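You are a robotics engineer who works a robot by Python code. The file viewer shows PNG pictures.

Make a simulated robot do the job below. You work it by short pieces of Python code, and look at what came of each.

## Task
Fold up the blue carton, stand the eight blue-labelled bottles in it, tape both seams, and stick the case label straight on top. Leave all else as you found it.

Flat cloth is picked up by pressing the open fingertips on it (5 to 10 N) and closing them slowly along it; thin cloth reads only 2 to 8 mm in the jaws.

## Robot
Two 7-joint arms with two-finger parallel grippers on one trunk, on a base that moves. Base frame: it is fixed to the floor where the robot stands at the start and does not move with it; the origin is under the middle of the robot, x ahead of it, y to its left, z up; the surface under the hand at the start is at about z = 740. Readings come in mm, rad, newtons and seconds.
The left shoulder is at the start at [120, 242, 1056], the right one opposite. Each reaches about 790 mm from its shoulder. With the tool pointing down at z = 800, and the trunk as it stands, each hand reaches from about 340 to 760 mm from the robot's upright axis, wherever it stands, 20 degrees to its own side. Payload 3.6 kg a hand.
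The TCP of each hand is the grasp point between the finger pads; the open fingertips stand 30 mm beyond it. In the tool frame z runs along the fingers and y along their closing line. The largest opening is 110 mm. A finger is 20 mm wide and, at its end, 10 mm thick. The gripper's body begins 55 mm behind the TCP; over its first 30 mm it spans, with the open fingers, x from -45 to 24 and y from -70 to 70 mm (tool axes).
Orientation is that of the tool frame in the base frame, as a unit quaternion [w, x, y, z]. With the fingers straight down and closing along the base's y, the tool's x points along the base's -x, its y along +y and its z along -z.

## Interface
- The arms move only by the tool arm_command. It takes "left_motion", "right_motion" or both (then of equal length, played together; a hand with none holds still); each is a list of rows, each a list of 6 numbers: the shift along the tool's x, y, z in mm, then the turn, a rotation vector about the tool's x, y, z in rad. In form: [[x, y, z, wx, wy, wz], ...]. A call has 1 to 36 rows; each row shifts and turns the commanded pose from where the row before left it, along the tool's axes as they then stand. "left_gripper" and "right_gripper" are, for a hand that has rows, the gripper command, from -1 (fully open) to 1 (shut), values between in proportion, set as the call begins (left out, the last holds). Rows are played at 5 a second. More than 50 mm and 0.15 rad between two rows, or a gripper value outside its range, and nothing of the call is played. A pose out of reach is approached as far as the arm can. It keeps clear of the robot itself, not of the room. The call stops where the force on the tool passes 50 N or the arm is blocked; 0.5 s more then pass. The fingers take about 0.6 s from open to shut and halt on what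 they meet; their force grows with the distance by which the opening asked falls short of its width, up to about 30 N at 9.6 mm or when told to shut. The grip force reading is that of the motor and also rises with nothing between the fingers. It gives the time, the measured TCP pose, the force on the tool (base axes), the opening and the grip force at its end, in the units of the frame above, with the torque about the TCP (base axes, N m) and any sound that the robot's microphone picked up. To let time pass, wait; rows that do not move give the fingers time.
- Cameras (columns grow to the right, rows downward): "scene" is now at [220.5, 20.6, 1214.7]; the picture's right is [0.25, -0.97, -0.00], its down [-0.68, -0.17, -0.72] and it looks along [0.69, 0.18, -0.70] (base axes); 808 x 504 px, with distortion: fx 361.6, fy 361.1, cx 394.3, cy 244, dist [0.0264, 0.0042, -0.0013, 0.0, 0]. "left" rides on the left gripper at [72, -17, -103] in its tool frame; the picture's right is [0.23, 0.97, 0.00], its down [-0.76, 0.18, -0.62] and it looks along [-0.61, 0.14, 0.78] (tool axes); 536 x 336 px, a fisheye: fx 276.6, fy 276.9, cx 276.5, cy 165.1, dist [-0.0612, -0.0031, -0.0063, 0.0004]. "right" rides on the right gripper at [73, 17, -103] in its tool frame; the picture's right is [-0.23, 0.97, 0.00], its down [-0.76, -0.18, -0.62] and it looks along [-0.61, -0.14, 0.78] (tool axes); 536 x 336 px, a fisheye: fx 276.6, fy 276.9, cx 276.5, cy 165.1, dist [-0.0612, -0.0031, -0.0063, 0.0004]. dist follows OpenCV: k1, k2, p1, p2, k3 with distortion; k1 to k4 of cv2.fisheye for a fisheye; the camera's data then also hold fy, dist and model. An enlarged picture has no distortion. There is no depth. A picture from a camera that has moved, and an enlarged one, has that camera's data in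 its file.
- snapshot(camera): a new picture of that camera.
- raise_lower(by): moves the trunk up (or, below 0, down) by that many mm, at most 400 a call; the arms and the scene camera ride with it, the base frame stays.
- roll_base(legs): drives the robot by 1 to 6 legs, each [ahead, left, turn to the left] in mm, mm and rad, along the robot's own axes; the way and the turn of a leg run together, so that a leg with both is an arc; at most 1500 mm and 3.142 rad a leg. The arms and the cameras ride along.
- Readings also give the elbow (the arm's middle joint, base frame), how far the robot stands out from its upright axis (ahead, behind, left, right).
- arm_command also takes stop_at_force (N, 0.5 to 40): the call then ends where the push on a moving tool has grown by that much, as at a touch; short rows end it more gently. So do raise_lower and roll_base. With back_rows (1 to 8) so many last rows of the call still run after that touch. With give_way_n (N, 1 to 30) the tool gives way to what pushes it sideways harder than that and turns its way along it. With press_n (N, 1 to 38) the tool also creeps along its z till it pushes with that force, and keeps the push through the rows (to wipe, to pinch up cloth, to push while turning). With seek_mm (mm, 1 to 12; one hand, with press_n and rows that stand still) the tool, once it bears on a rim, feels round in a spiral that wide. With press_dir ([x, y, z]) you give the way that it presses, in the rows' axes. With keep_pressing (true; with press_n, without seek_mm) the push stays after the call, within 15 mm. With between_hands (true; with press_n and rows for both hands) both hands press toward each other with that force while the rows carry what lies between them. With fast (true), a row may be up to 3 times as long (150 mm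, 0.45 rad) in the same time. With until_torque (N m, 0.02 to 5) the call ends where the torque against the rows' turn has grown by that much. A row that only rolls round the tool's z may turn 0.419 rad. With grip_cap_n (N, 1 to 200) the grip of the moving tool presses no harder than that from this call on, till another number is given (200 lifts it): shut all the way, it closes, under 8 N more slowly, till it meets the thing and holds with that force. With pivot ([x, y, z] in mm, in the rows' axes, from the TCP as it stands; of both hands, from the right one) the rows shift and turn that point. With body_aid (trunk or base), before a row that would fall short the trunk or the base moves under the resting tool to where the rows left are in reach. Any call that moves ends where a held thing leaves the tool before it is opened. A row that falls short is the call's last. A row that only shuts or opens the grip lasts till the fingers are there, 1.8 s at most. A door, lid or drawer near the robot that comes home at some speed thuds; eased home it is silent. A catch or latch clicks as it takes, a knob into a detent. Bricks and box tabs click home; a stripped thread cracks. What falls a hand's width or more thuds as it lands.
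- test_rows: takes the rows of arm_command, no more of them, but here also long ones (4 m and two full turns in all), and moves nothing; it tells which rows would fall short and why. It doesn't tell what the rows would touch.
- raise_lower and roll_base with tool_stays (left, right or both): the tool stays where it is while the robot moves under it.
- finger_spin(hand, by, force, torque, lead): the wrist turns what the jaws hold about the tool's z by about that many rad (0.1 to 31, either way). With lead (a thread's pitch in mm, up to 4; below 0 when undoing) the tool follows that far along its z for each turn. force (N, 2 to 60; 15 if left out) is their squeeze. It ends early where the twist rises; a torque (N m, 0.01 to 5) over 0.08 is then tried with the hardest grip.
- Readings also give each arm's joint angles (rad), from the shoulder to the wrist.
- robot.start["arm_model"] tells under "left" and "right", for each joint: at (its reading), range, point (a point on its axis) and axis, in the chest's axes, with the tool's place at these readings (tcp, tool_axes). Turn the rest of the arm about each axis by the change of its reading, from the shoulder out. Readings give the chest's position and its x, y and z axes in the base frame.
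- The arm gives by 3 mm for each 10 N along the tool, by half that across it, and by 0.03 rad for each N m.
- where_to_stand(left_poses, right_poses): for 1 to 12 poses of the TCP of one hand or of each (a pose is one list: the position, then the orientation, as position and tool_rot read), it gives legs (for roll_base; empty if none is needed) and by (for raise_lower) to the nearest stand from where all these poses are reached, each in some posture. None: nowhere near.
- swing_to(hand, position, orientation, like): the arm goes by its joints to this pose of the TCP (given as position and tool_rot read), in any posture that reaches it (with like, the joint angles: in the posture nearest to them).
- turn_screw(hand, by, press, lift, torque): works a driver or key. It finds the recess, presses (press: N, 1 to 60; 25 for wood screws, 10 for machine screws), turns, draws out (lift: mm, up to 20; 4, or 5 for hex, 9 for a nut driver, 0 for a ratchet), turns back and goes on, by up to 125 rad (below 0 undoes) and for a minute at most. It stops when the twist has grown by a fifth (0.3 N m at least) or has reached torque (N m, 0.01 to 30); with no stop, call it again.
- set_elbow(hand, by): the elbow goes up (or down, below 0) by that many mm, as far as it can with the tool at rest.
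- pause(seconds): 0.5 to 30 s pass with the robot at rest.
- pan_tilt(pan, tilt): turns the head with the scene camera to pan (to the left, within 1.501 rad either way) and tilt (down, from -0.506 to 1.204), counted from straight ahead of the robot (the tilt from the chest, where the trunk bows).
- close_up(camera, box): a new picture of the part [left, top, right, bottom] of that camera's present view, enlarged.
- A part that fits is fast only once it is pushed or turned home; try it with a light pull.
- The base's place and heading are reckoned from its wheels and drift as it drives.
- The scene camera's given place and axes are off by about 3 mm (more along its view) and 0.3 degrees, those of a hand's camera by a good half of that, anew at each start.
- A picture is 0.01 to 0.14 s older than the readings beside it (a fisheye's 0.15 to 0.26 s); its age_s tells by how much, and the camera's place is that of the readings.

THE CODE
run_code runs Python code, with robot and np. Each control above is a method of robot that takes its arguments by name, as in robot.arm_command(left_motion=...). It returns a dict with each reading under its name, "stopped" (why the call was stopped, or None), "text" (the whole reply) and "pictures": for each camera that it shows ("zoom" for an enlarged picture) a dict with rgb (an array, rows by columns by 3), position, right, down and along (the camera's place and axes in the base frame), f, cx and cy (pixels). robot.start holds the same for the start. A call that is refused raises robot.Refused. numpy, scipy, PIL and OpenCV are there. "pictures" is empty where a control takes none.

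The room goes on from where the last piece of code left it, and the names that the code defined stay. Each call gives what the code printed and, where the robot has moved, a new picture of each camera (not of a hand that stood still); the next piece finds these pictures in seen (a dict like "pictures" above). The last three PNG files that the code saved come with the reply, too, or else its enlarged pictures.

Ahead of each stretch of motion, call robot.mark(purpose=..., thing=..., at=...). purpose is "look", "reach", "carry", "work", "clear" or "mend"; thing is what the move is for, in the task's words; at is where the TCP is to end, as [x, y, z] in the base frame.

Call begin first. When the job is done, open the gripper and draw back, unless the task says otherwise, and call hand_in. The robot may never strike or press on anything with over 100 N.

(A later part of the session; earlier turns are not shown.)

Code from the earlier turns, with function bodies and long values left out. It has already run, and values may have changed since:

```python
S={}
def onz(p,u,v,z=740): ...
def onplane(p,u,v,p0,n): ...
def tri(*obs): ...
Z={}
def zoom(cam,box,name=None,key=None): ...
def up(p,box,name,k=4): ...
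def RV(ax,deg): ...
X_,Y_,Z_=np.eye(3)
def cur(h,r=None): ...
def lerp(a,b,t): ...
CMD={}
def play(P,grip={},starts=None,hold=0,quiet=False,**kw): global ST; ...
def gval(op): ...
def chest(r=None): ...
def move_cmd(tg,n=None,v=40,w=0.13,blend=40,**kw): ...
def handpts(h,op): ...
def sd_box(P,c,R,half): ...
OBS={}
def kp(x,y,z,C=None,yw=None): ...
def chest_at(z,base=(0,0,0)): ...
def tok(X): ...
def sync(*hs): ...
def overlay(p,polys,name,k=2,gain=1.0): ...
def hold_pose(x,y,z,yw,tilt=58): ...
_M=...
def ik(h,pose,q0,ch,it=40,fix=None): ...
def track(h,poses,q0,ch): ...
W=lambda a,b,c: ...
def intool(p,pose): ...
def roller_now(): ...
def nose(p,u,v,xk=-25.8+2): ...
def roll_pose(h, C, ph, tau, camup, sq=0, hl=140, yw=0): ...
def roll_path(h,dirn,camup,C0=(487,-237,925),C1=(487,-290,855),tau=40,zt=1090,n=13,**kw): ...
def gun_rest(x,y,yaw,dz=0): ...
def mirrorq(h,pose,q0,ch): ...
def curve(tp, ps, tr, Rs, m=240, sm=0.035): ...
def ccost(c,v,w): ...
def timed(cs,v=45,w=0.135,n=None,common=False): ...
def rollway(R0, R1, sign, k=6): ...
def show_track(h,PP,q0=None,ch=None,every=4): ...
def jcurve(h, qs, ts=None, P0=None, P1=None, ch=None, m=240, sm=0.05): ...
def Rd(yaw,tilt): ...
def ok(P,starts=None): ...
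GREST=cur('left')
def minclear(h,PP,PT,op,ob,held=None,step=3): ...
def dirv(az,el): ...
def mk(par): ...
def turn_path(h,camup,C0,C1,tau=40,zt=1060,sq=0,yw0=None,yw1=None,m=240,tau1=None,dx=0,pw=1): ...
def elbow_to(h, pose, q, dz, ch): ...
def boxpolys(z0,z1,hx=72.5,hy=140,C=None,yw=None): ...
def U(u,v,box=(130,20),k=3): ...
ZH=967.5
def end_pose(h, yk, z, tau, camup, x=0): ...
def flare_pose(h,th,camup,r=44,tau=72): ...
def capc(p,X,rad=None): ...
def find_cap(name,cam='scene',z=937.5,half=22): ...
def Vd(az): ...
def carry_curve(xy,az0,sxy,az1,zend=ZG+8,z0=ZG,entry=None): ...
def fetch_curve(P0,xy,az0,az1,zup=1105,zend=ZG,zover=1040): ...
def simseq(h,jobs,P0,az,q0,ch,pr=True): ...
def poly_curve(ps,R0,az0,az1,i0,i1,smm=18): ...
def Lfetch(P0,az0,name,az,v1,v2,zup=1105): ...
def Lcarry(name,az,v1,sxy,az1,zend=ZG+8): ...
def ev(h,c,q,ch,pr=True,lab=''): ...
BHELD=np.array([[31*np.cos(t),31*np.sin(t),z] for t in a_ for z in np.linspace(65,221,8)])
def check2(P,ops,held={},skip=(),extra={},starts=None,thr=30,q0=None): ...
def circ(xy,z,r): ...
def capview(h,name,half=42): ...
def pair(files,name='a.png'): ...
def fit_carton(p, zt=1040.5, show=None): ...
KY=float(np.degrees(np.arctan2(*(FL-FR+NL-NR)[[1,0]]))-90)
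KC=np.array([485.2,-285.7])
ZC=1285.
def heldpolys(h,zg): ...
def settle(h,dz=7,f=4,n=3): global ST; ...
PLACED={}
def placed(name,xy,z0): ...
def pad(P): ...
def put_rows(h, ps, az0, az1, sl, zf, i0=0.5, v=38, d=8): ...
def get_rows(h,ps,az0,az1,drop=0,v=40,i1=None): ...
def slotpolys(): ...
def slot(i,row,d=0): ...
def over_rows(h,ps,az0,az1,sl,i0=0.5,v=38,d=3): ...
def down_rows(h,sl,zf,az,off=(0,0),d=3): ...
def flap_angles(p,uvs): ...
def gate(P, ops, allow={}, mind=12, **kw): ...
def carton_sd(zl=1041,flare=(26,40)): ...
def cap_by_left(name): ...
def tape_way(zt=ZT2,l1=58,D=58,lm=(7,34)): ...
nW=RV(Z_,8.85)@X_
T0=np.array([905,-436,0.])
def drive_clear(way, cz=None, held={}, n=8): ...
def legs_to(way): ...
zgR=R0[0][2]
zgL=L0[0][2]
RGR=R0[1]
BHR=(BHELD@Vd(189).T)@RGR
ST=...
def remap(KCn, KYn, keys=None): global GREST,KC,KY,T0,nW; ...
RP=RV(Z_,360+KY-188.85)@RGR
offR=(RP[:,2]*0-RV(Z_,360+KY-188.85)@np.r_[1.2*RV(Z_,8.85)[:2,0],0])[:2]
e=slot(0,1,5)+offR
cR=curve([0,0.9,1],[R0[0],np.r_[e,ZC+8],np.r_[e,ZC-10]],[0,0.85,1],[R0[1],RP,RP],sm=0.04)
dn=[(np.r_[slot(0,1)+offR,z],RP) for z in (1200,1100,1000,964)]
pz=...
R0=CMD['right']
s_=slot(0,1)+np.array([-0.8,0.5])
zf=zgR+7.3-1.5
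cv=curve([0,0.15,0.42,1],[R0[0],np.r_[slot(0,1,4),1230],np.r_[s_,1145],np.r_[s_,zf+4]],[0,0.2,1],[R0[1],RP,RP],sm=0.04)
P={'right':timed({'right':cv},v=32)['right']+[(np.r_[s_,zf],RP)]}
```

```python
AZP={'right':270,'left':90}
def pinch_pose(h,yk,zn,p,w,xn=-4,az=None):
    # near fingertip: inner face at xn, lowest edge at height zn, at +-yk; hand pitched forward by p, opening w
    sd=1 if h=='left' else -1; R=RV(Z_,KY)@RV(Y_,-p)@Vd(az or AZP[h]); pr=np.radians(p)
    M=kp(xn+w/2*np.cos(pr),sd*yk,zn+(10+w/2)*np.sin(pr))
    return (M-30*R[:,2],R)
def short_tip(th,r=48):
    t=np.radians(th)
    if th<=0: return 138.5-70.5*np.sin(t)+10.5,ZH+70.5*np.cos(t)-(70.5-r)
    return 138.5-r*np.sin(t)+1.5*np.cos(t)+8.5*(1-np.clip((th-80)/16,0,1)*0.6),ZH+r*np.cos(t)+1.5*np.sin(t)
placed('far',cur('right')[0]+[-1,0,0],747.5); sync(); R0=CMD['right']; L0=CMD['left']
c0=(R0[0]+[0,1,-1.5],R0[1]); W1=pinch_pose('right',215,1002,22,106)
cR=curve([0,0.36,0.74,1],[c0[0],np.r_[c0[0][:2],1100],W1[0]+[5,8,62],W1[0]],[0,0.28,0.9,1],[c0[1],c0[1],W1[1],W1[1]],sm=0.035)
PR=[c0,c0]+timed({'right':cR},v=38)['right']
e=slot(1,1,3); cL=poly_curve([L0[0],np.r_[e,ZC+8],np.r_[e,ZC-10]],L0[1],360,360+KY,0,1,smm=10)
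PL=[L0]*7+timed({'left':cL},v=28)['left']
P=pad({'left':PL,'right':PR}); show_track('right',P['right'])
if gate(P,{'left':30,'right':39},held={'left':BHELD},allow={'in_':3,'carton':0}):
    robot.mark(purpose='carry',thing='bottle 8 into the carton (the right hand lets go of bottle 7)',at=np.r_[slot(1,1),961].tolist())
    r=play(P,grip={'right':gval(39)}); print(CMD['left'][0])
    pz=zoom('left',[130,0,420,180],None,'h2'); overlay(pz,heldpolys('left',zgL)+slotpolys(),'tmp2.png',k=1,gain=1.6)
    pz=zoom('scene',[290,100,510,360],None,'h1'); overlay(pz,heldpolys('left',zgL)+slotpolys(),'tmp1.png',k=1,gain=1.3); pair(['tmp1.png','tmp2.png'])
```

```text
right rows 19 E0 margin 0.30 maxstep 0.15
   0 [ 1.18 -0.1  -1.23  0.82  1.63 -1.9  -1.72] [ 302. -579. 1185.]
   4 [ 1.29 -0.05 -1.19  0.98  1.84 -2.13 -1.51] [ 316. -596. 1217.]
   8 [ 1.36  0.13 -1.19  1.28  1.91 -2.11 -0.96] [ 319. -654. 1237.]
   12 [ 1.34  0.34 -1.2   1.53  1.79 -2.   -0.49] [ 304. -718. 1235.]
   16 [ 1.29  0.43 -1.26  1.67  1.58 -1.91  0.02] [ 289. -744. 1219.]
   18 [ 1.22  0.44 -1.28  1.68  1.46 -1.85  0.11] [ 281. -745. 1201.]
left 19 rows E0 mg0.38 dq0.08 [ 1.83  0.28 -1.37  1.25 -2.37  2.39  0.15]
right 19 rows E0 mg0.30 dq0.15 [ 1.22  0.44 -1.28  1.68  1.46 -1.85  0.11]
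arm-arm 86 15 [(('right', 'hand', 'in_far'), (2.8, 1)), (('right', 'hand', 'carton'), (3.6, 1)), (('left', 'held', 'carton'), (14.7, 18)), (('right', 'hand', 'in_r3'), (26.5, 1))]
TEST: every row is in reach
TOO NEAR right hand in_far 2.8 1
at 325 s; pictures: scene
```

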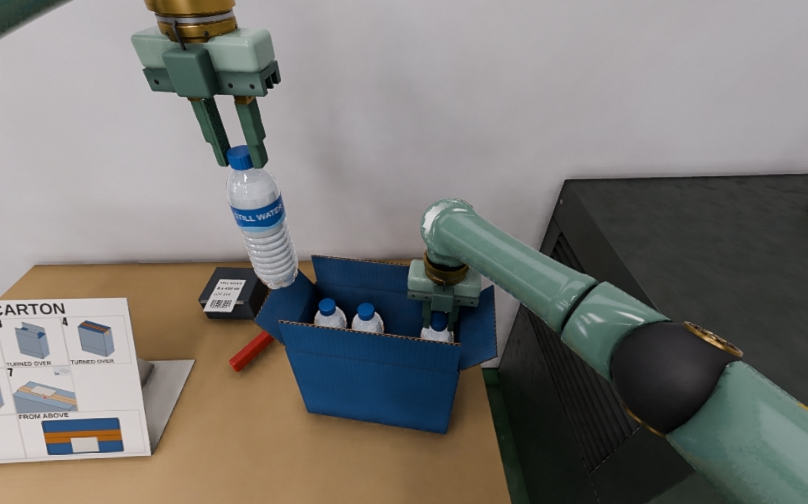

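```python
robot.mark(purpose='carry',thing='bottle 8 into the carton (the right hand lets go of bottle 7)',at=np.r_[slot(1,1),961].tolist())
r=play(P,grip={'right':gval(40)}); print(CMD['left'][0])
pz=zoom('left',[130,0,420,180],None,'h2'); overlay(pz,heldpolys('left',zgL)+slotpolys(),'tmp2.png',k=1,gain=1.6)
pz=zoom('scene',[290,100,510,360],None,'h1'); overlay(pz,heldpolys('left',zgL)+slotpolys(),'tmp1.png',k=1,gain=1.3); pair(['tmp1.png','tmp2.png'])
```

```text
left [515.0, -325.3, 1275.1] z [0.004, -0.004, -1.0] x [1.0, -0.02, 0.0] F [-0.6, -0.1, -3.8] T [-0.06, 0.0, 0.0] op 30.2 gf 29.2 elb [354.2, -97.5, 1380.6]
right [513.1, -506.9, 1052.9] z [0.376, -0.009, -0.927] x [-0.03, -1.0, -0.0] F [-1.1, 0.0, -0.4] T [-0.01, -0.03, 0.02] op 40.3 gf 0.0 elb [280.3, -742.7, 1202.9]
stopped: None ["left joints allow a turn about the tool's z of: [3.316, -3.142]", "right joints allow a turn about the tool's z of: [2.967, -2.967]"]
[ 514.17 -326.05 1275.  ]
at 329 s; pictures: scene, right, left, a.png
```

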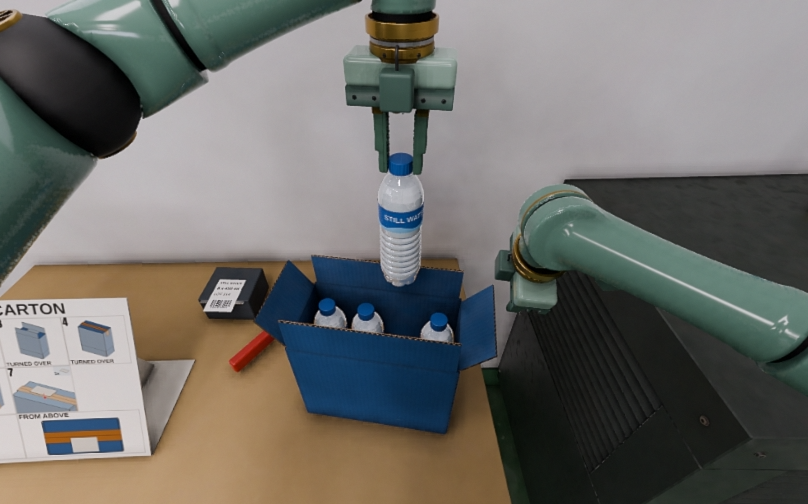

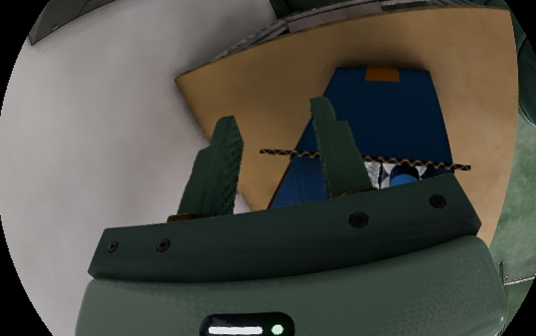

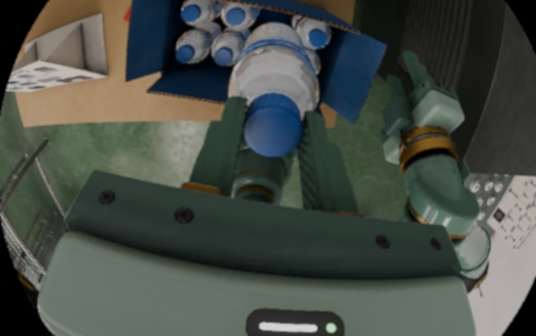

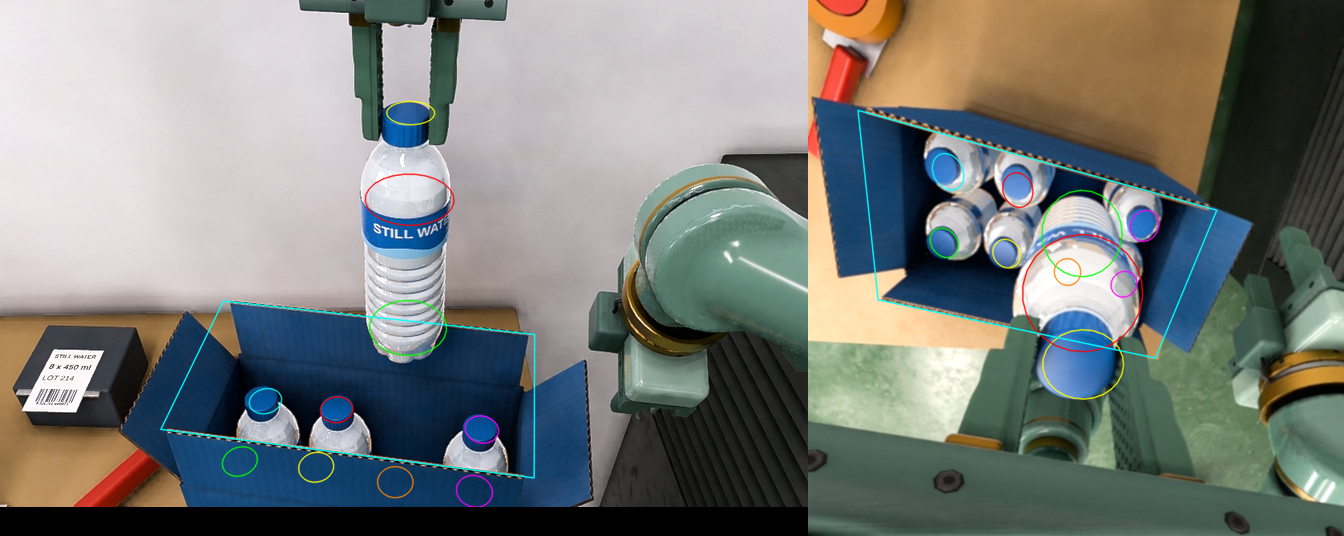

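```python
sync('left'); P={'left':down_rows('left',(1,1),zgL+3.5-1.5,360+KY,off=(0.8,-1.8),d=1.5)}
if gate(P,{'left':30},held={'left':BHELD},mind=0.5):
    robot.mark(purpose='carry',thing='bottle 8 into the carton',at=P['left'][-1][0].tolist())
    r=play(P); print(CMD['left'][0],zgL,ST['left_joint angles'])
```

```text
left 13 rows E0 mg0.32 dq0.07 [ 1.2   0.26 -1.38  1.21 -2.55  1.8   0.41]
arm-arm 68 7 [(('left', 'held', 'in_l1'), (2.8, 5)), (('left', 'held', 'carton'), (3.0, 12)), (('left', 'held', 'in_far'), (3.6, 5)), (('left', 'held', 'in_r2'), (5.5, 5)), (('left', 'hand', 'carton'), (7.0, 12)), (('left', 'hand', 'in_far'), (10.8, 12)), (('left', 'hand', 'in_l1'), (13.0, 12)), (('left', 'hand', 'in_r2'), (29.5, 12))]
TEST: every row is in reach
left [517.0, -326.5, 963.9] z [-0.006, 0.008, -1.0] x [1.0, -0.03, -0.01] F [-1.1, -0.7, 0.5] T [0.06, 0.06, 0.02] op 30.2 gf 29.4 elb [343.5, -102.1, 1192.8]
right [512.3, -508.1, 1053.4] z [0.373, -0.008, -0.928] x [-0.02, -1.0, -0.0] F [-0.2, -0.6, -0.1] T [-0.02, -0.02, -0.02] op 40.3 gf 0.1 elb [280.3, -742.7, 1202.9]
stopped: None ["left joints allow a turn about the tool's z of: [3.665, -2.793]"]
[ 517.97 -327.93  960.8 ] 958.8 [1.225, 0.267, -1.417, 1.206, -2.505, 1.784, 0.419]
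at 332 s; pictures: scene, left
```

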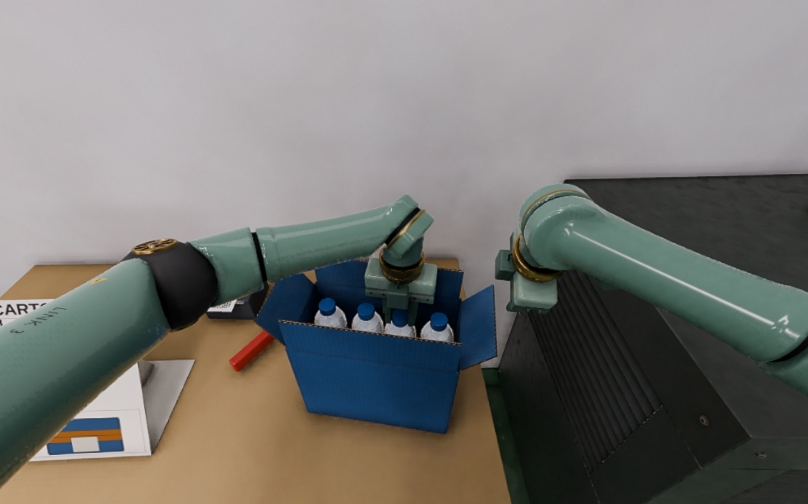

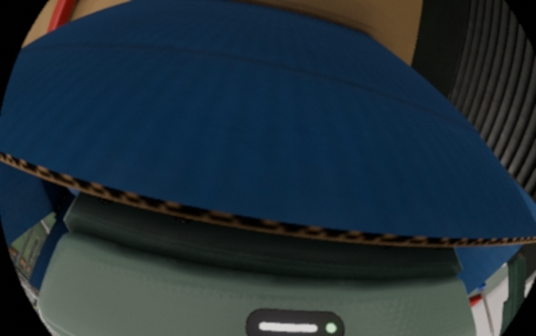

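```python
placed('l3',cur('left')[0],744); sync('left'); L0=CMD['left']
PL=[L0,L0]+timed({'left':poly_curve([L0[0],L0[0]+[0,0,75],L0[0]+[-6,12,150]],L0[1],360+KY,360+KY,0,1)},v=42)['left']
P={'left':PL}
if gate(P,{'left':44},mind=3):
    robot.mark(purpose='clear',thing='bottle 8',at=PL[-1][0].tolist())
    r=play(P,grip={'left':gval(44)})
    pz=zoom('left',[100,0,470,230],'a.png','full')
sync(); L0=CMD['left']
for az in (90,270):
    W1=pinch_pose('left',202,1009,22,106,az=az)
    cL=curve([0,0.72,1],[L0[0],W1[0]+[3,-4,58],W1[0]],[0,0.88,1],[L0[1],W1[1],W1[1]],sm=0.04)
    PP=timed({'left':cL},v=38)['left']+[pinch_pose('left',*short_tip(th),22,106,az=az) for th in range(-20,97,19)]+[pinch_pose('left',*short_tip(96),p_,w_,az=az) for w_,p_ in ((75,26),(52,24),(40,6))]
    show_track('left',PP,every=6)
```

```text
left 7 rows E0 mg0.36 dq0.07 [ 1.5   0.38 -1.39  1.43 -2.41  2.07  0.38]
arm-arm 74 3 [(('left', 'hand', 'in_l3'), (6.1, 1)), (('left', 'hand', 'carton'), (7.5, 1)), (('left', 'hand', 'in_far'), (9.1, 0)), (('left', 'hand', 'in_l1'), (12.3, 1))]
TEST: every row is in reach
left [507.6, -316.9, 1110.5] z [0.004, -0.0, -1.0] x [1.0, -0.03, 0.0] F [-0.4, -0.1, -0.2] T [0.07, 0.04, 0.0] op 44.3 gf 0.0 elb [359.5, -68.1, 1278.5]
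right [512.6, -508.3, 1053.4] z [0.375, -0.01, -0.927] x [-0.03, -1.0, 0.0] F [-0.5, -0.2, 1.0] T [-0.01, 0.02, -0.01] op 40.3 gf 0.0 elb [280.3, -742.7, 1202.9]
stopped: None ["left joints allow a turn about the tool's z of: [3.491, -2.793]"]
left rows 24 E0 margin 0.05 maxstep 0.45
   0 [ 1.49  0.41 -1.39  1.48 -2.4   2.04  0.46] [ 355.  -59. 1274.]
   6 [ 1.29  0.81 -1.14  1.76 -2.52  1.96  1.07] [ 294.   54. 1244.]
   12 [ 1.01  0.99 -0.94  1.86 -2.68  1.77  1.8 ] [ 237.   99. 1213.]
   18 [ 1.12  0.8  -1.18  1.85 -2.78  1.77  2.04] [ 281.   53. 1204.]
   23 [ 1.01  0.66 -1.09  1.67 -2.77  1.97  1.83] [ 287.   19. 1169.]
left rows 24 E0 margin 0.18 maxstep 0.34
   0 [ 1.51  0.41 -1.43  1.47 -2.39  2.04  0.35] [ 356.  -61. 1279.]
   6 [ 1.61  0.78 -1.57  1.75 -2.38  1.84 -0.37] [ 310.   44. 1305.]
   12 [ 1.54  1.07 -1.64  1.86 -2.37  1.42 -1.04] [ 247.  110. 1293.]
   18 [ 1.49  0.84 -1.67  1.85 -2.5   1.47 -0.82] [ 297.   59. 1275.]
   23 [ 1.38  0.73 -1.62  1.67 -2.34  1.58 -1.01] [ 311.   31. 1247.]
at 335 s; pictures: scene, left, a.png
```

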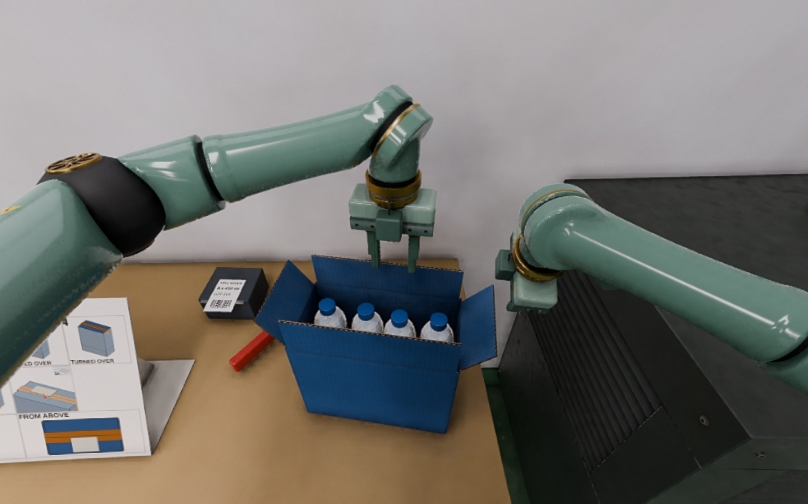

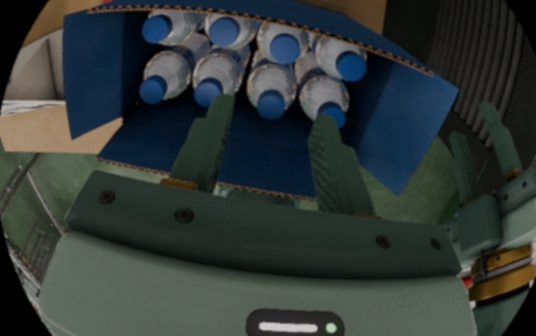

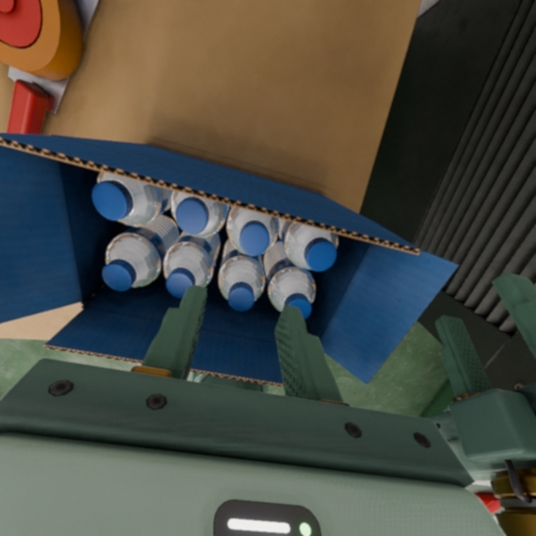

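```python
AZP={'right':270,'left':270}
W1=pinch_pose('left',200,1009,22,106)
cL=curve([0,0.70,1],[L0[0],W1[0]+[3,-2,58],W1[0]],[0,0.85,1],[L0[1],W1[1],W1[1]],sm=0.04)
P=timed({'left':cL},v=38); P['right']=timed({'right':[lerp(CMD['right'],pinch_pose('right',206,1000,22,106),t) for t in np.linspace(0,1,30)]},n=len(P['left']))['right']
if gate(P,{'left':106,'right':106},mind=7,thr=45):
    robot.mark(purpose='reach',thing='blue carton (end flaps)',at=W1[0].tolist())
    r=play(P,grip={'left':gval(106),'right':gval(106)}); print(CMD['left'][0],CMD['right'][0])
```

```text
left 14 rows E0 mg0.47 dq0.14 [ 1.51  1.06 -1.65  1.85 -2.38  1.38 -1.02]
right 14 rows E0 mg0.82 dq0.00 [ 1.23  0.42 -1.3   1.66  1.45 -1.85  0.12]
arm-arm 85 0 [(('right', 'hand', 'carton'), (11.4, 13)), (('left', 'hand', 'carton'), (18.8, 12))]
TEST: every row is in reach
left [525.9, -91.0, 1060.8] z [0.376, -0.011, -0.926] x [-0.02, -1.0, 0.0] F [0.1, -0.1, -0.7] T [-0.02, -0.02, 0.03] op 105.8 gf 0.0 elb [250.4, 109.4, 1288.7]
right [512.4, -497.6, 1051.9] z [0.375, -0.007, -0.927] x [-0.02, -1.0, -0.0] F [0.6, 0.0, -0.2] T [0.04, 0.01, 0.04] op 106.3 gf 0.0 elb [283.3, -736.5, 1200.8]
stopped: None ["left joints allow a turn about the tool's z of: [2.094, -4.363]", "right joints allow a turn about the tool's z of: [3.491, -3.142]"]
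[ 522.4   -92.39 1060.42] [ 511.42 -498.24 1051.42]
at 339 s; pictures: scene, right, left
```

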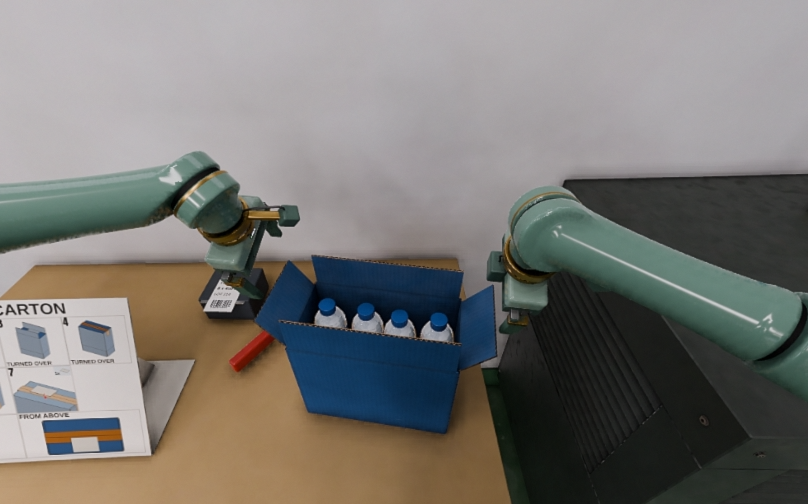

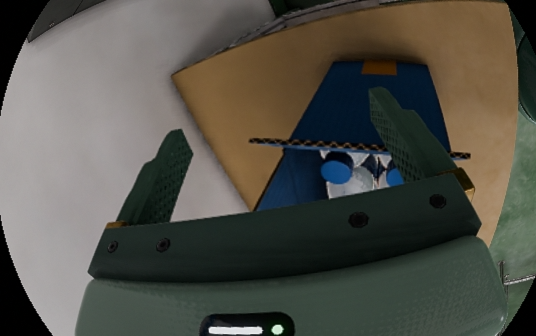

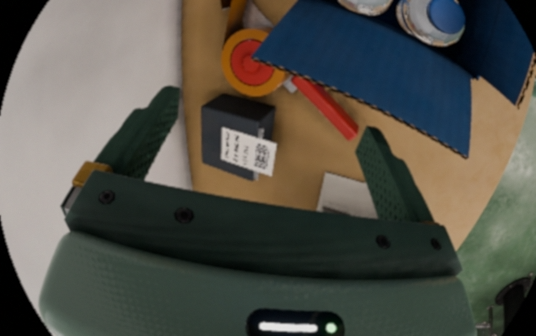

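```python
Rk=RV(Z_,KY); pz=Z['k2']
print('short hinge',tok(onplane(pz,659,196,kp(67.5,0,0),Rk[:,0])),'long crease',tok(onplane(pz,650,187,kp(70,0,0),Rk[:,0])),tok(onplane(pz,206,135,kp(70,0,0),Rk[:,0])),'near',tok(onplane(pz,113,345,kp(-72.8,0,0),Rk[:,0])))
sync(); cs={}
for h,th0 in (('left',-24),('right',-38)):
    ths=np.r_[np.linspace(th0,0,4)[:-1],np.linspace(0,95,12)]
    W_=[CMD[h]]+[pinch_pose(h,*short_tip(th),22,106) for th in ths]
    d=np.r_[0,np.cumsum([np.linalg.norm(a[0]-b[0]) for a,b in zip(W_[:-1],W_[1:])])]; ts=d/d[-1]
    cs[h]=curve(ts,[w[0] for w in W_],ts,[w[1] for w in W_],sm=0.02)
P=timed(cs,v=11)
def longflaps(P_): return np.min([sd_box(P_,kp(s*71.3,0,1005),Rk,np.array([1.5,133,36])) for s in (1,-1)],axis=0)
if gate(P,{'left':106,'right':106},skip=('carton',),extra={'long':longflaps},mind=4):
    robot.mark(purpose='work',thing='blue carton (fold the top end flaps in)',at=P['right'][-1][0].tolist())
    r=play(P,hold=1); print(CMD['left'][0],CMD['right'][0])
    pz=zoom('scene',[270,230,510,380],'a.png','f1')
```

```text
short hinge [  67.5  -139.65  968.53] long crease [  70.   -134.    972.54] [ 70.   130.99 973.11] near [-72.8  135.13 968.1 ]
left 15 rows E0 mg0.30 dq0.03 [ 1.41  0.78 -1.67  1.81 -2.56  1.44 -0.78]
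right 15 rows E0 mg0.49 dq0.03 [ 1.21  0.09 -1.38  1.38  1.33 -1.79  0.18]
arm-arm 49 14 [(('left', 'hand', 'long'), (7.7, 14)), (('right', 'hand', 'long'), (7.7, 14)), (('left', 'hand', 'in_l2'), (11.3, 14)), (('right', 'hand', 'in_r3'), (12.2, 14)), (('left', 'hand', 'in_c'), (26.1, 14)), (('right', 'hand', 'in_far'), (27.2, 14))]
TEST: every row is in reach
left [517.9, -197.0, 1016.8] z [0.373, -0.012, -0.928] x [-0.03, -1.0, 0.0] F [0.9, 3.3, 3.2] T [0.16, 0.12, -0.09] op 105.2 gf 0.1 elb [303.2, 48.6, 1254.1]
right [513.8, -386.5, 1016.2] z [0.372, -0.017, -0.928] x [-0.03, -1.0, 0.01] F [2.2, -2.2, 3.0] T [-0.13, 0.06, 0.13] op 106.0 gf 0.0 elb [304.8, -637.1, 1187.6]
stopped: None ["left joints allow a turn about the tool's z of: [2.793, -4.014]", "right joints allow a turn about the tool's z of: [3.142, -3.142]"]
[ 519.54 -198.08 1016.23] [ 514.44 -386.55 1016.23]
at 342 s; pictures: scene, right, left, a.png
```

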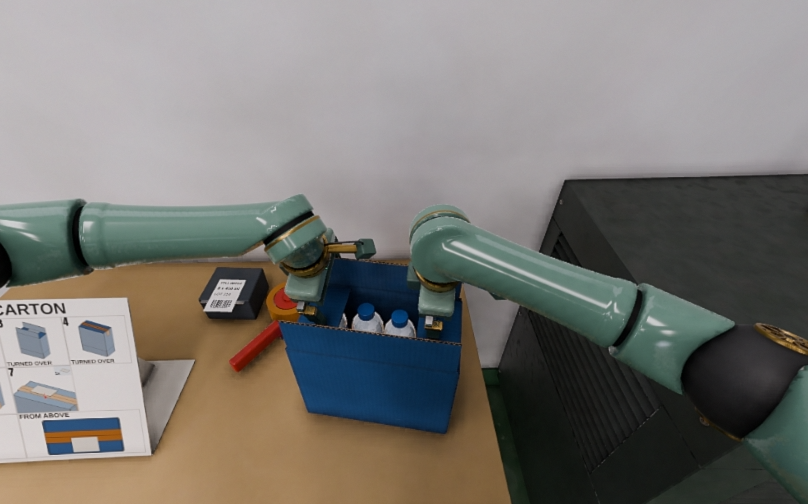

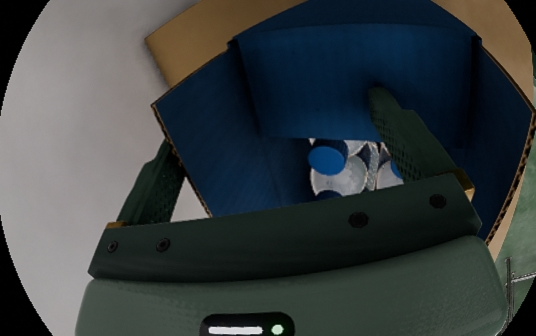

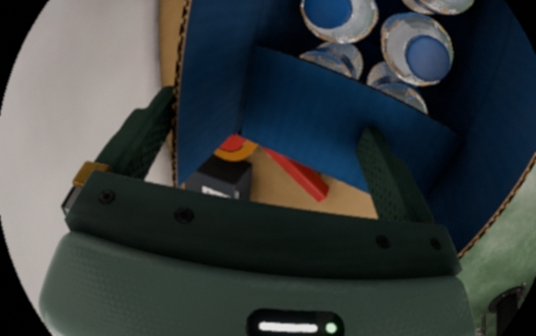

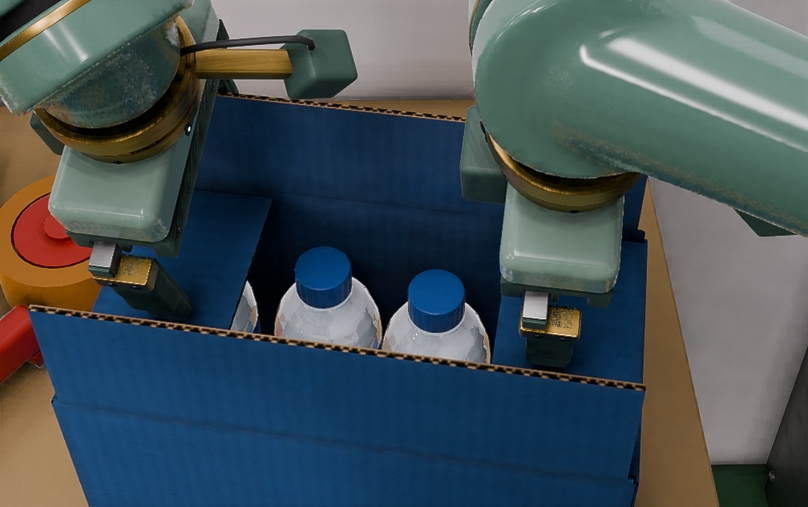

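```python
print('left tip',tok(onplane(Z['f1'],272,198,kp(67.5,0,0),Rk[:,0])),tok(onplane(seen['left'],258,46,kp(67.5,0,0),Rk[:,0])),tri((Z['f1'],272,198),(seen['left'],258,46)))
print('right tip',tok(onplane(seen['right'],264,136,kp(67.5,0,0),Rk[:,0])))
yk,zn=short_tip(95); print(yk,zn)
ZL2=971.5
def pinch_for(th,r=38,zn=zn,xn=-4):
    t=np.radians(th); fx=71.3-r*np.sin(t)+1.5*np.cos(t); fz=ZL2+r*np.cos(t)+1.5*np.sin(t); p=0
    for _ in range(20): p=np.arctan2(fz-zn-10*np.sin(p),fx-xn)
    return round(float((fx-xn)/np.cos(p)),1),round(float(np.degrees(p)),1)
for th in (10,20,30,45,60,75,86): print(th,pinch_for(th),pinch_for(th,r=42))
```

```text
left tip [ 67.5   65.27 967.87] [ 67.5   61.66 979.33] (array([ 561.82, -225.39,  956.8 ]), [0.4, 0.4])
right tip [ 67.5  -70.88 971.78]
94.27067087747473 964.81081639525
10 (80.5, 29.4) (81.7, 31.8)
20 (74.1, 30.7) (74.7, 33.4)
30 (67.5, 31.4) (67.4, 34.5)
45 (57.6, 30.8) (56.5, 34.3)
60 (48.6, 27.4) (46.3, 31.0)
75 (41.6, 20.4) (38.2, 23.2)
86 (38.5, 12.9) (34.6, 14.4)
at 342 s; pictures: none, as the robot has not moved
```

```python
robot.mark(purpose='work',thing='blue carton (fold the far long flap over the end flaps)',at=pinch_pose('right',yk,zn,12,40)[0].tolist())
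for w_,p_ in ((84,23),(66,24),(50,24),(40,12)):
    r=move_cmd({h:[pinch_pose(h,yk,zn-1,p_,w_)] for h in ('left','right')},n=3 if p_<20 else 2,grip={'left':gval(w_),'right':gval(w_)},quiet=True)
    print(w_,[(h,r[h+'_force'],r[h+'_opening'],r[h+'_finger_force']) for h in ('left','right')],r['stopped'])
    if r['stopped'] or max(np.linalg.norm(r[h+'_force']) for h in ('left','right'))>16: break
pz=zoom('scene',[270,230,510,380],'a.png','f2')
```

```text
84 [('left', [5.4, 2.1, 5.9], 84.5, 0.6), ('right', [5.2, -0.4, 5.1], 84.0, 0.1)] None
66 [('left', [7.9, 0.2, 7.7], 66.7, 1.6), ('right', [9.9, -0.3, 6.4], 66.4, 1.7)] None
50 [('left', [7.8, -0.8, 6.0], 50.0, 0.3), ('right', [8.4, 1.3, 8.9], 50.0, 1.0)] None
40 [('left', [2.3, 2.5, 6.1], 40.1, 0.2), ('right', [3.4, -0.9, 6.3], 39.7, 0.1)] None
at 346 s; pictures: scene, right, left, a.png
```

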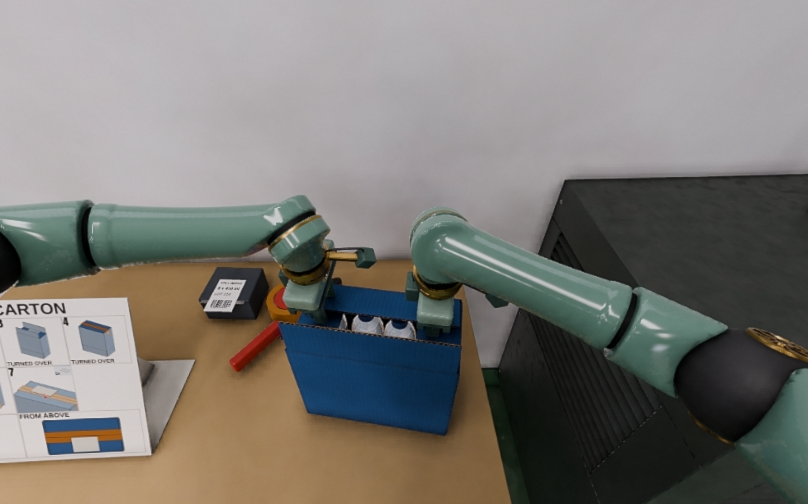

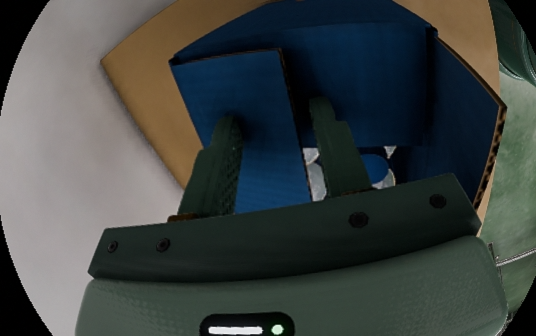

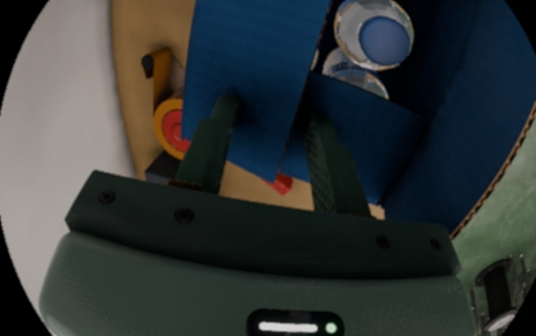

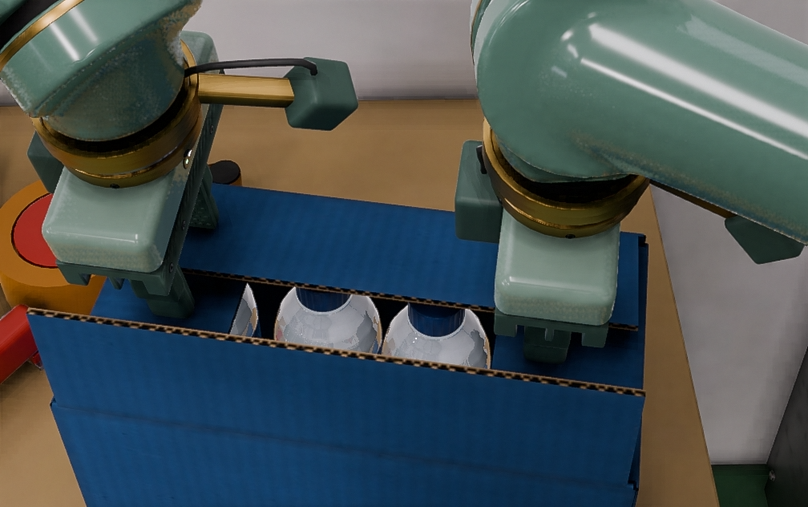

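```python
cs={h:curve([0,0.55,1],[CMD[h][0],CMD[h][0]+[3,0,55],CMD[h][0]+[3,0,100]],[0,1],[CMD[h][1],CMD[h][1]],sm=0.03) for h in ('left','right')}
P=timed(cs,v=24); st=dict(CMD)
if ok(P,st):
    robot.mark(purpose='clear',thing='blue carton (far long flap)',at=P['right'][-1][0].tolist())
    r=play(P,starts=st); print(ST['left_joint angles'],ST['right_joint angles'])
    pz=zoom('scene',[270,230,510,380],'a.png','f3')
```

```text
TEST: every row is in reach
left [497.4, -194.9, 1097.6] z [0.208, -0.006, -0.978] x [-0.03, -1.0, -0.0] F [0.4, -0.4, -0.1] T [-0.02, -0.03, -0.01] op 39.8 gf 0.1 elb [307.3, 51.5, 1303.5]
right [490.6, -385.6, 1099.4] z [0.211, -0.003, -0.977] x [-0.03, -1.0, -0.0] F [-0.4, -0.2, 0.2] T [-0.03, -0.01, 0.02] op 39.9 gf 0.0 elb [322.0, -641.6, 1241.0]
stopped: None ["left joints allow a turn about the tool's z of: [2.269, -4.363]", "right joints allow a turn about the tool's z of: [2.793, -3.316]"]
[1.607, 0.805, -1.627, 1.848, -2.307, 1.689, -0.972] [1.382, 0.093, -1.323, 1.426, 1.785, -2.059, 0.326]
at 347 s; pictures: scene, right, left, a.png
```

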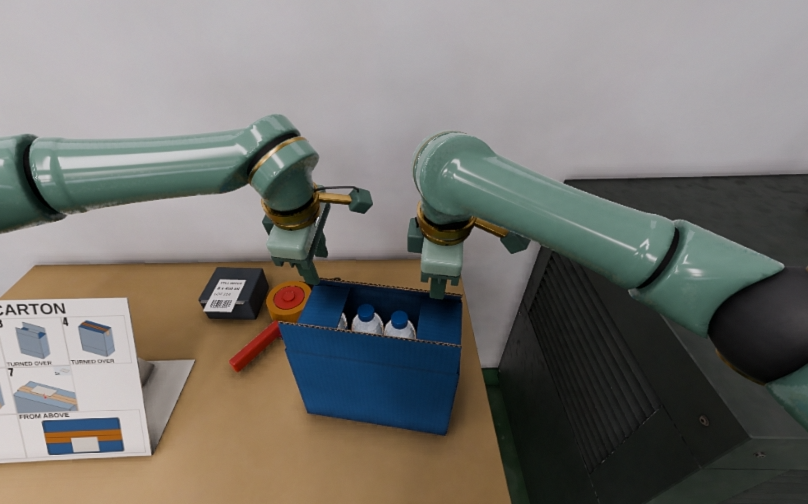

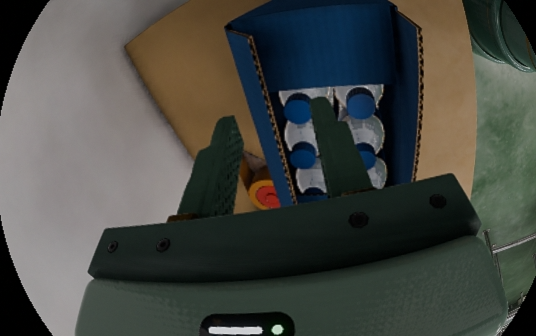

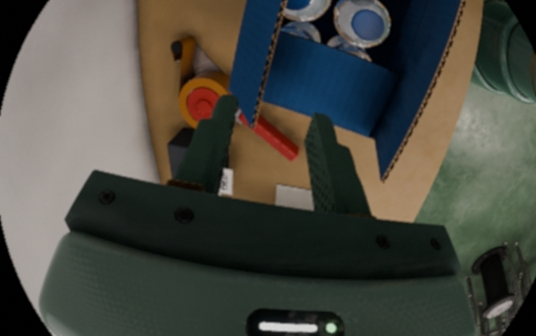

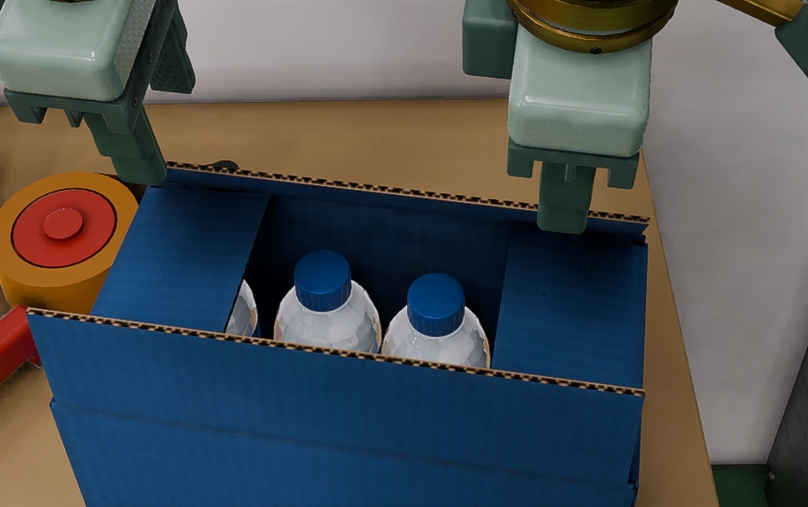

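```python
pz=Z['f3']
X,e=tri((pz,649,218.5),(seen['right'],250,36)); print('far edge',tok(X),e)
for nm,(a,b) in {'now':((28,311),(644,394)),}.items():
    A_,B_=onz(pz,*a,1040.5),onz(pz,*b,1040.5); print(tok(A_),tok(B_))
pk=Z['k2']; print('before',tok(onz(pk,87,257.5,1040.5)),tok(onz(pk,657,331,1040.5)))
for p_ in (S['s3'],seen['scene']): pass
pb=zoom('scene',[290,380,470,450],None,'kb'); up(pb,(0,0,808,504),'a.png',2)
print('far edge by cone',[tok(onz(pz,649,218.5,z)).round(1) for z in (1020,1025,1030)])
```

```text
far edge [  36.31 -134.54 1021.52] [0.2, 0.2]
[ -73.72  132.76 1040.5 ] [ -74.96 -131.24 1040.5 ]
before [ -71.75  133.41 1040.5 ] [ -71.44 -131.65 1040.5 ]
far edge by cone [array([  37.8, -134.6, 1020. ]), array([  33.3, -134. , 1025. ]), array([  28.9, -133.4, 1030. ])]
at 347 s; pictures: a.png
```

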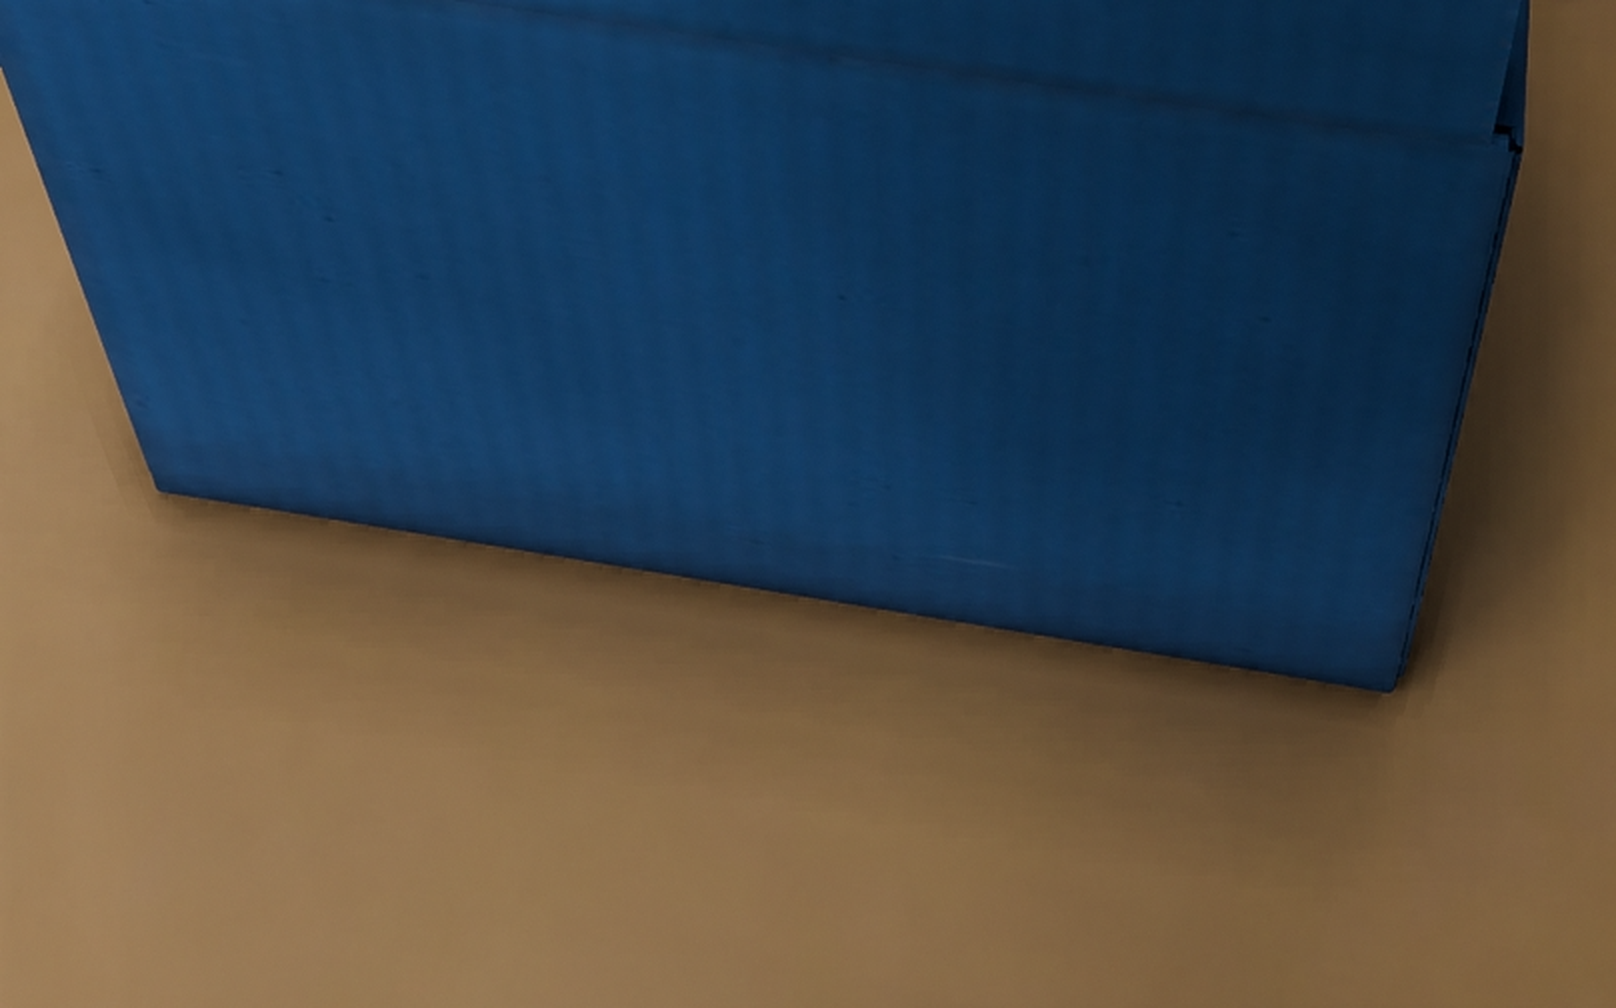

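```python
KC=np.array([480.4,-291.3]); KY=-1.87; Rk=RV(Z_,KY); ZT2=973.5
def two_tip(xl,zl,xr,zr,ym=66,tilt=68):
    # right hand, open: lower front edges of its two fingertips at (xl,zl) and (xr,zr)
    dy=np.sqrt(120**2-(xr-xl)**2-(zr-zl)**2); yv=Rk@np.array([xl-xr,dy,zl-zr]); yv/=np.linalg.norm(yv)
    hz=np.cross(yv,Z_); hz/=np.linalg.norm(hz); dn=np.cross(yv,hz); t=np.radians(90-tilt)
    zv=np.cos(t)*hz+np.sin(t)*dn*np.sign(-dn[2]); R=np.stack([np.cross(yv,zv),yv,zv],1)
    return (kp((xl+xr)/2,ym,(zl+zr)/2)-R@np.array([9,0,30.]),R)
print(two_tip(-30,973,30,973)[0],hold_pose(0,66,973,30,68)[0],two_tip(-30,973,30,973)[1]-hold_pose(0,66,973,30,68)[1])
def near_arc(th,r=46): t=np.radians(th); return -71.3+r*np.sin(t)-1.5*np.cos(t)-2*np.cos(t),971.5+r*np.cos(t)+1.5*np.sin(t)
FOLD=[two_tip(-92,1015,-30,1058)]+[two_tip(*near_arc(th),xr,zr) for th,xr,zr in ((0,-12,1058),(15,2,1057),(30,15,1054),(45,28,1046),(58,37,1030),(70,40,1008),(81,40,988),(90,40,973))]
def top_sd(thn,thf):
    parts=[(kp(0,0,(740+970)/2),Rk,np.array([72.8,140,115]))]
    for s,th in ((-1,thn),(1,thf)):
        t=np.radians(th); parts.append((kp(s*(71.3-35.2*np.sin(t)),0,971.5+35.2*np.cos(t)),Rk@RV(Y_,-s*th),np.array([1.5,133,35.3])))
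    return lambda P_: np.min([sd_box(P_,c,R_,hf) for c,R_,hf in parts],axis=0)
for k in [k for k in OBS if k.startswith('in_')]: del OBS[k]
OBS['carton']=top_sd(0,34)
for P_,thn in zip(FOLD,(0,0,15,30,45,58,70,81,90)):
    print(thn,{k:round(float(top_sd(thn,max(34,thn))(P_[0]+v@P_[1].T).min()),1) for k,v in handpts('right',110).items()},P_[0].round())
b=ST['robot x, y, heading']; print(b,chest()[0])
PT_=tape_way()
for cz in (1305,1275,1250,1220):
    ch_=chest_at(cz,b)
    for j3 in (-1.4,-1.1,-0.8):
        q=ik('left',PT_[0],[1.1,-0.2,j3,1.5,-2.4,2.2,-1.2],ch_,it=60,fix=2)
        Q,PT,E,mg,dq=track('left',PT_,q[0],ch_); rg=_M['left']['rg']; j=np.unravel_index(np.argmin(np.minimum(Q-rg[:,0],rg[:,1]-Q)),Q.shape)
        print(cz,j3,'e0 %.0f E%.0f mg%.2f dq%.2f'%(q[1],E,mg,dq),[int(x) for x in j],Q[0],Q[24],PT[0][3].round())
```

```text
[ 461.   -236.86  992.58] [ 461.33 -236.68  993.51] [[-0.  0.  0.]
 [-0.  0.  0.]
 [-0.  0. -0.]]
0 {'fing': 14.2, 'body': 44.6, 'cam': 90.1, 'wrist': 100.3} [ 397. -230. 1055.]
0 {'fing': -1.4, 'body': 34.5, 'cam': 72.3, 'wrist': 83.6} [ 415. -231. 1056.]
15 {'fing': -0.4, 'body': 37.4, 'cam': 68.9, 'wrist': 86.9} [ 428. -232. 1055.]
30 {'fing': -0.4, 'body': 42.3, 'cam': 56.4, 'wrist': 91.0} [ 440. -233. 1051.]
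45 {'fing': -0.4, 'body': 45.1, 'cam': 40.4, 'wrist': 85.4} [ 452. -234. 1044.]
58 {'fing': -0.5, 'body': 42.3, 'cam': 28.9, 'wrist': 72.5} [ 461. -235. 1032.]
70 {'fing': -0.8, 'body': 34.8, 'cam': 27.2, 'wrist': 57.9} [ 466. -237. 1018.]
81 {'fing': -0.9, 'body': 25.9, 'cam': 25.4, 'wrist': 46.3} [ 468. -237. 1004.]
90 {'fing': -0.9, 'body': 17.9, 'cam': 22.6, 'wrist': 36.7} [ 469. -238.  993.]
[-7.5, -372.0, -0.082] [  15.8 -373.9 1312.3]
1305 -1.4 e0 177 E101 mg0.00 dq1.82 [9, 4] [ 1.81 -0.24 -2.02  1.55 -2.86  1.82 -1.75] [-0.33  1.02  0.19  1.82 -1.43  0.46 -3.  ] [ 340. -259. 1343.]
1305 -1.1 e0 234 E101 mg0.00 dq1.82 [10, 4] [ 1.81 -0.24 -2.02  1.55 -2.86  1.82 -1.75] [-0.27  0.86  0.28  1.82 -1.66  0.66 -3.  ] [ 340. -259. 1343.]
1305 -0.8 e0 277 E101 mg0.00 dq1.82 [9, 4] [ 1.81 -0.24 -2.02  1.55 -2.86  1.82 -1.75] [-0.34  1.03  0.19  1.82 -1.41  0.45 -3.  ] [ 340. -259. 1343.]
1275 -1.4 e0 167 E50 mg0.00 dq1.21 [10, 4] [ 1.87 -0.22 -1.95  1.6  -2.86  1.89 -1.81] [ 0.43  1.63 -0.96  1.89 -2.11 -0.37 -1.55] [ 346. -253. 1328.]
1275 -1.1 e0 223 E50 mg0.00 dq1.21 [10, 4] [ 1.87 -0.22 -1.95  1.6  -2.86  1.89 -1.81] [ 0.43  1.63 -0.96  1.89 -2.11 -0.37 -1.55] [ 346. -253. 1328.]
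1275 -0.8 e0 268 E50 mg0.00 dq1.21 [10, 4] [ 1.87 -0.22 -1.95  1.6  -2.86  1.89 -1.81] [ 0.43  1.63 -0.96  1.89 -2.11 -0.37 -1.55] [ 346. -253. 1328.]
1250 -1.4 e0 158 E0 mg0.00 dq1.03 [10, 4] [ 1.92 -0.2  -1.89  1.62 -2.86  1.94 -1.87] [ 0.37  1.71 -0.86  1.95 -2.04 -0.37 -1.55] [ 351. -249. 1314.]
1250 -1.1 e0 213 E0 mg0.00 dq1.03 [10, 4] [ 1.92 -0.2  -1.89  1.62 -2.86  1.94 -1.87] [ 0.37  1.71 -0.86  1.95 -2.04 -0.37 -1.55] [ 351. -249. 1314.]
1250 -0.8 e0 260 E0 mg0.00 dq1.03 [10, 4] [ 1.92 -0.2  -1.89  1.62 -2.86  1.94 -1.87] [ 0.37  1.71 -0.86  1.95 -2.04 -0.37 -1.55] [ 351. -249. 1314.]
1220 -1.4 e0 144 E0 mg0.00 dq0.79 [0, 4] [ 1.98 -0.18 -1.82  1.65 -2.86  2.01 -1.94] [-0.06  0.67  0.57  2.01 -1.98  1.2  -3.  ] [ 356. -244. 1298.]
1220 -1.1 e0 200 E0 mg0.00 dq0.79 [2, 4] [ 1.98 -0.18 -1.82  1.65 -2.86  2.01 -1.94] [-0.06  0.67  0.57  2.01 -1.98  1.2  -3.  ] [ 356. -244. 1298.]
1220 -0.8 e0 249 E0 mg0.00 dq0.79 [16, 6] [ 1.98 -0.18 -1.82  1.65 -2.86  2.01 -1.94] [-0.06  0.67  0.57  2.01 -1.98  1.2  -3.  ] [ 356. -244. 1298.]
at 347 s; pictures: none, as the robot has not moved
```

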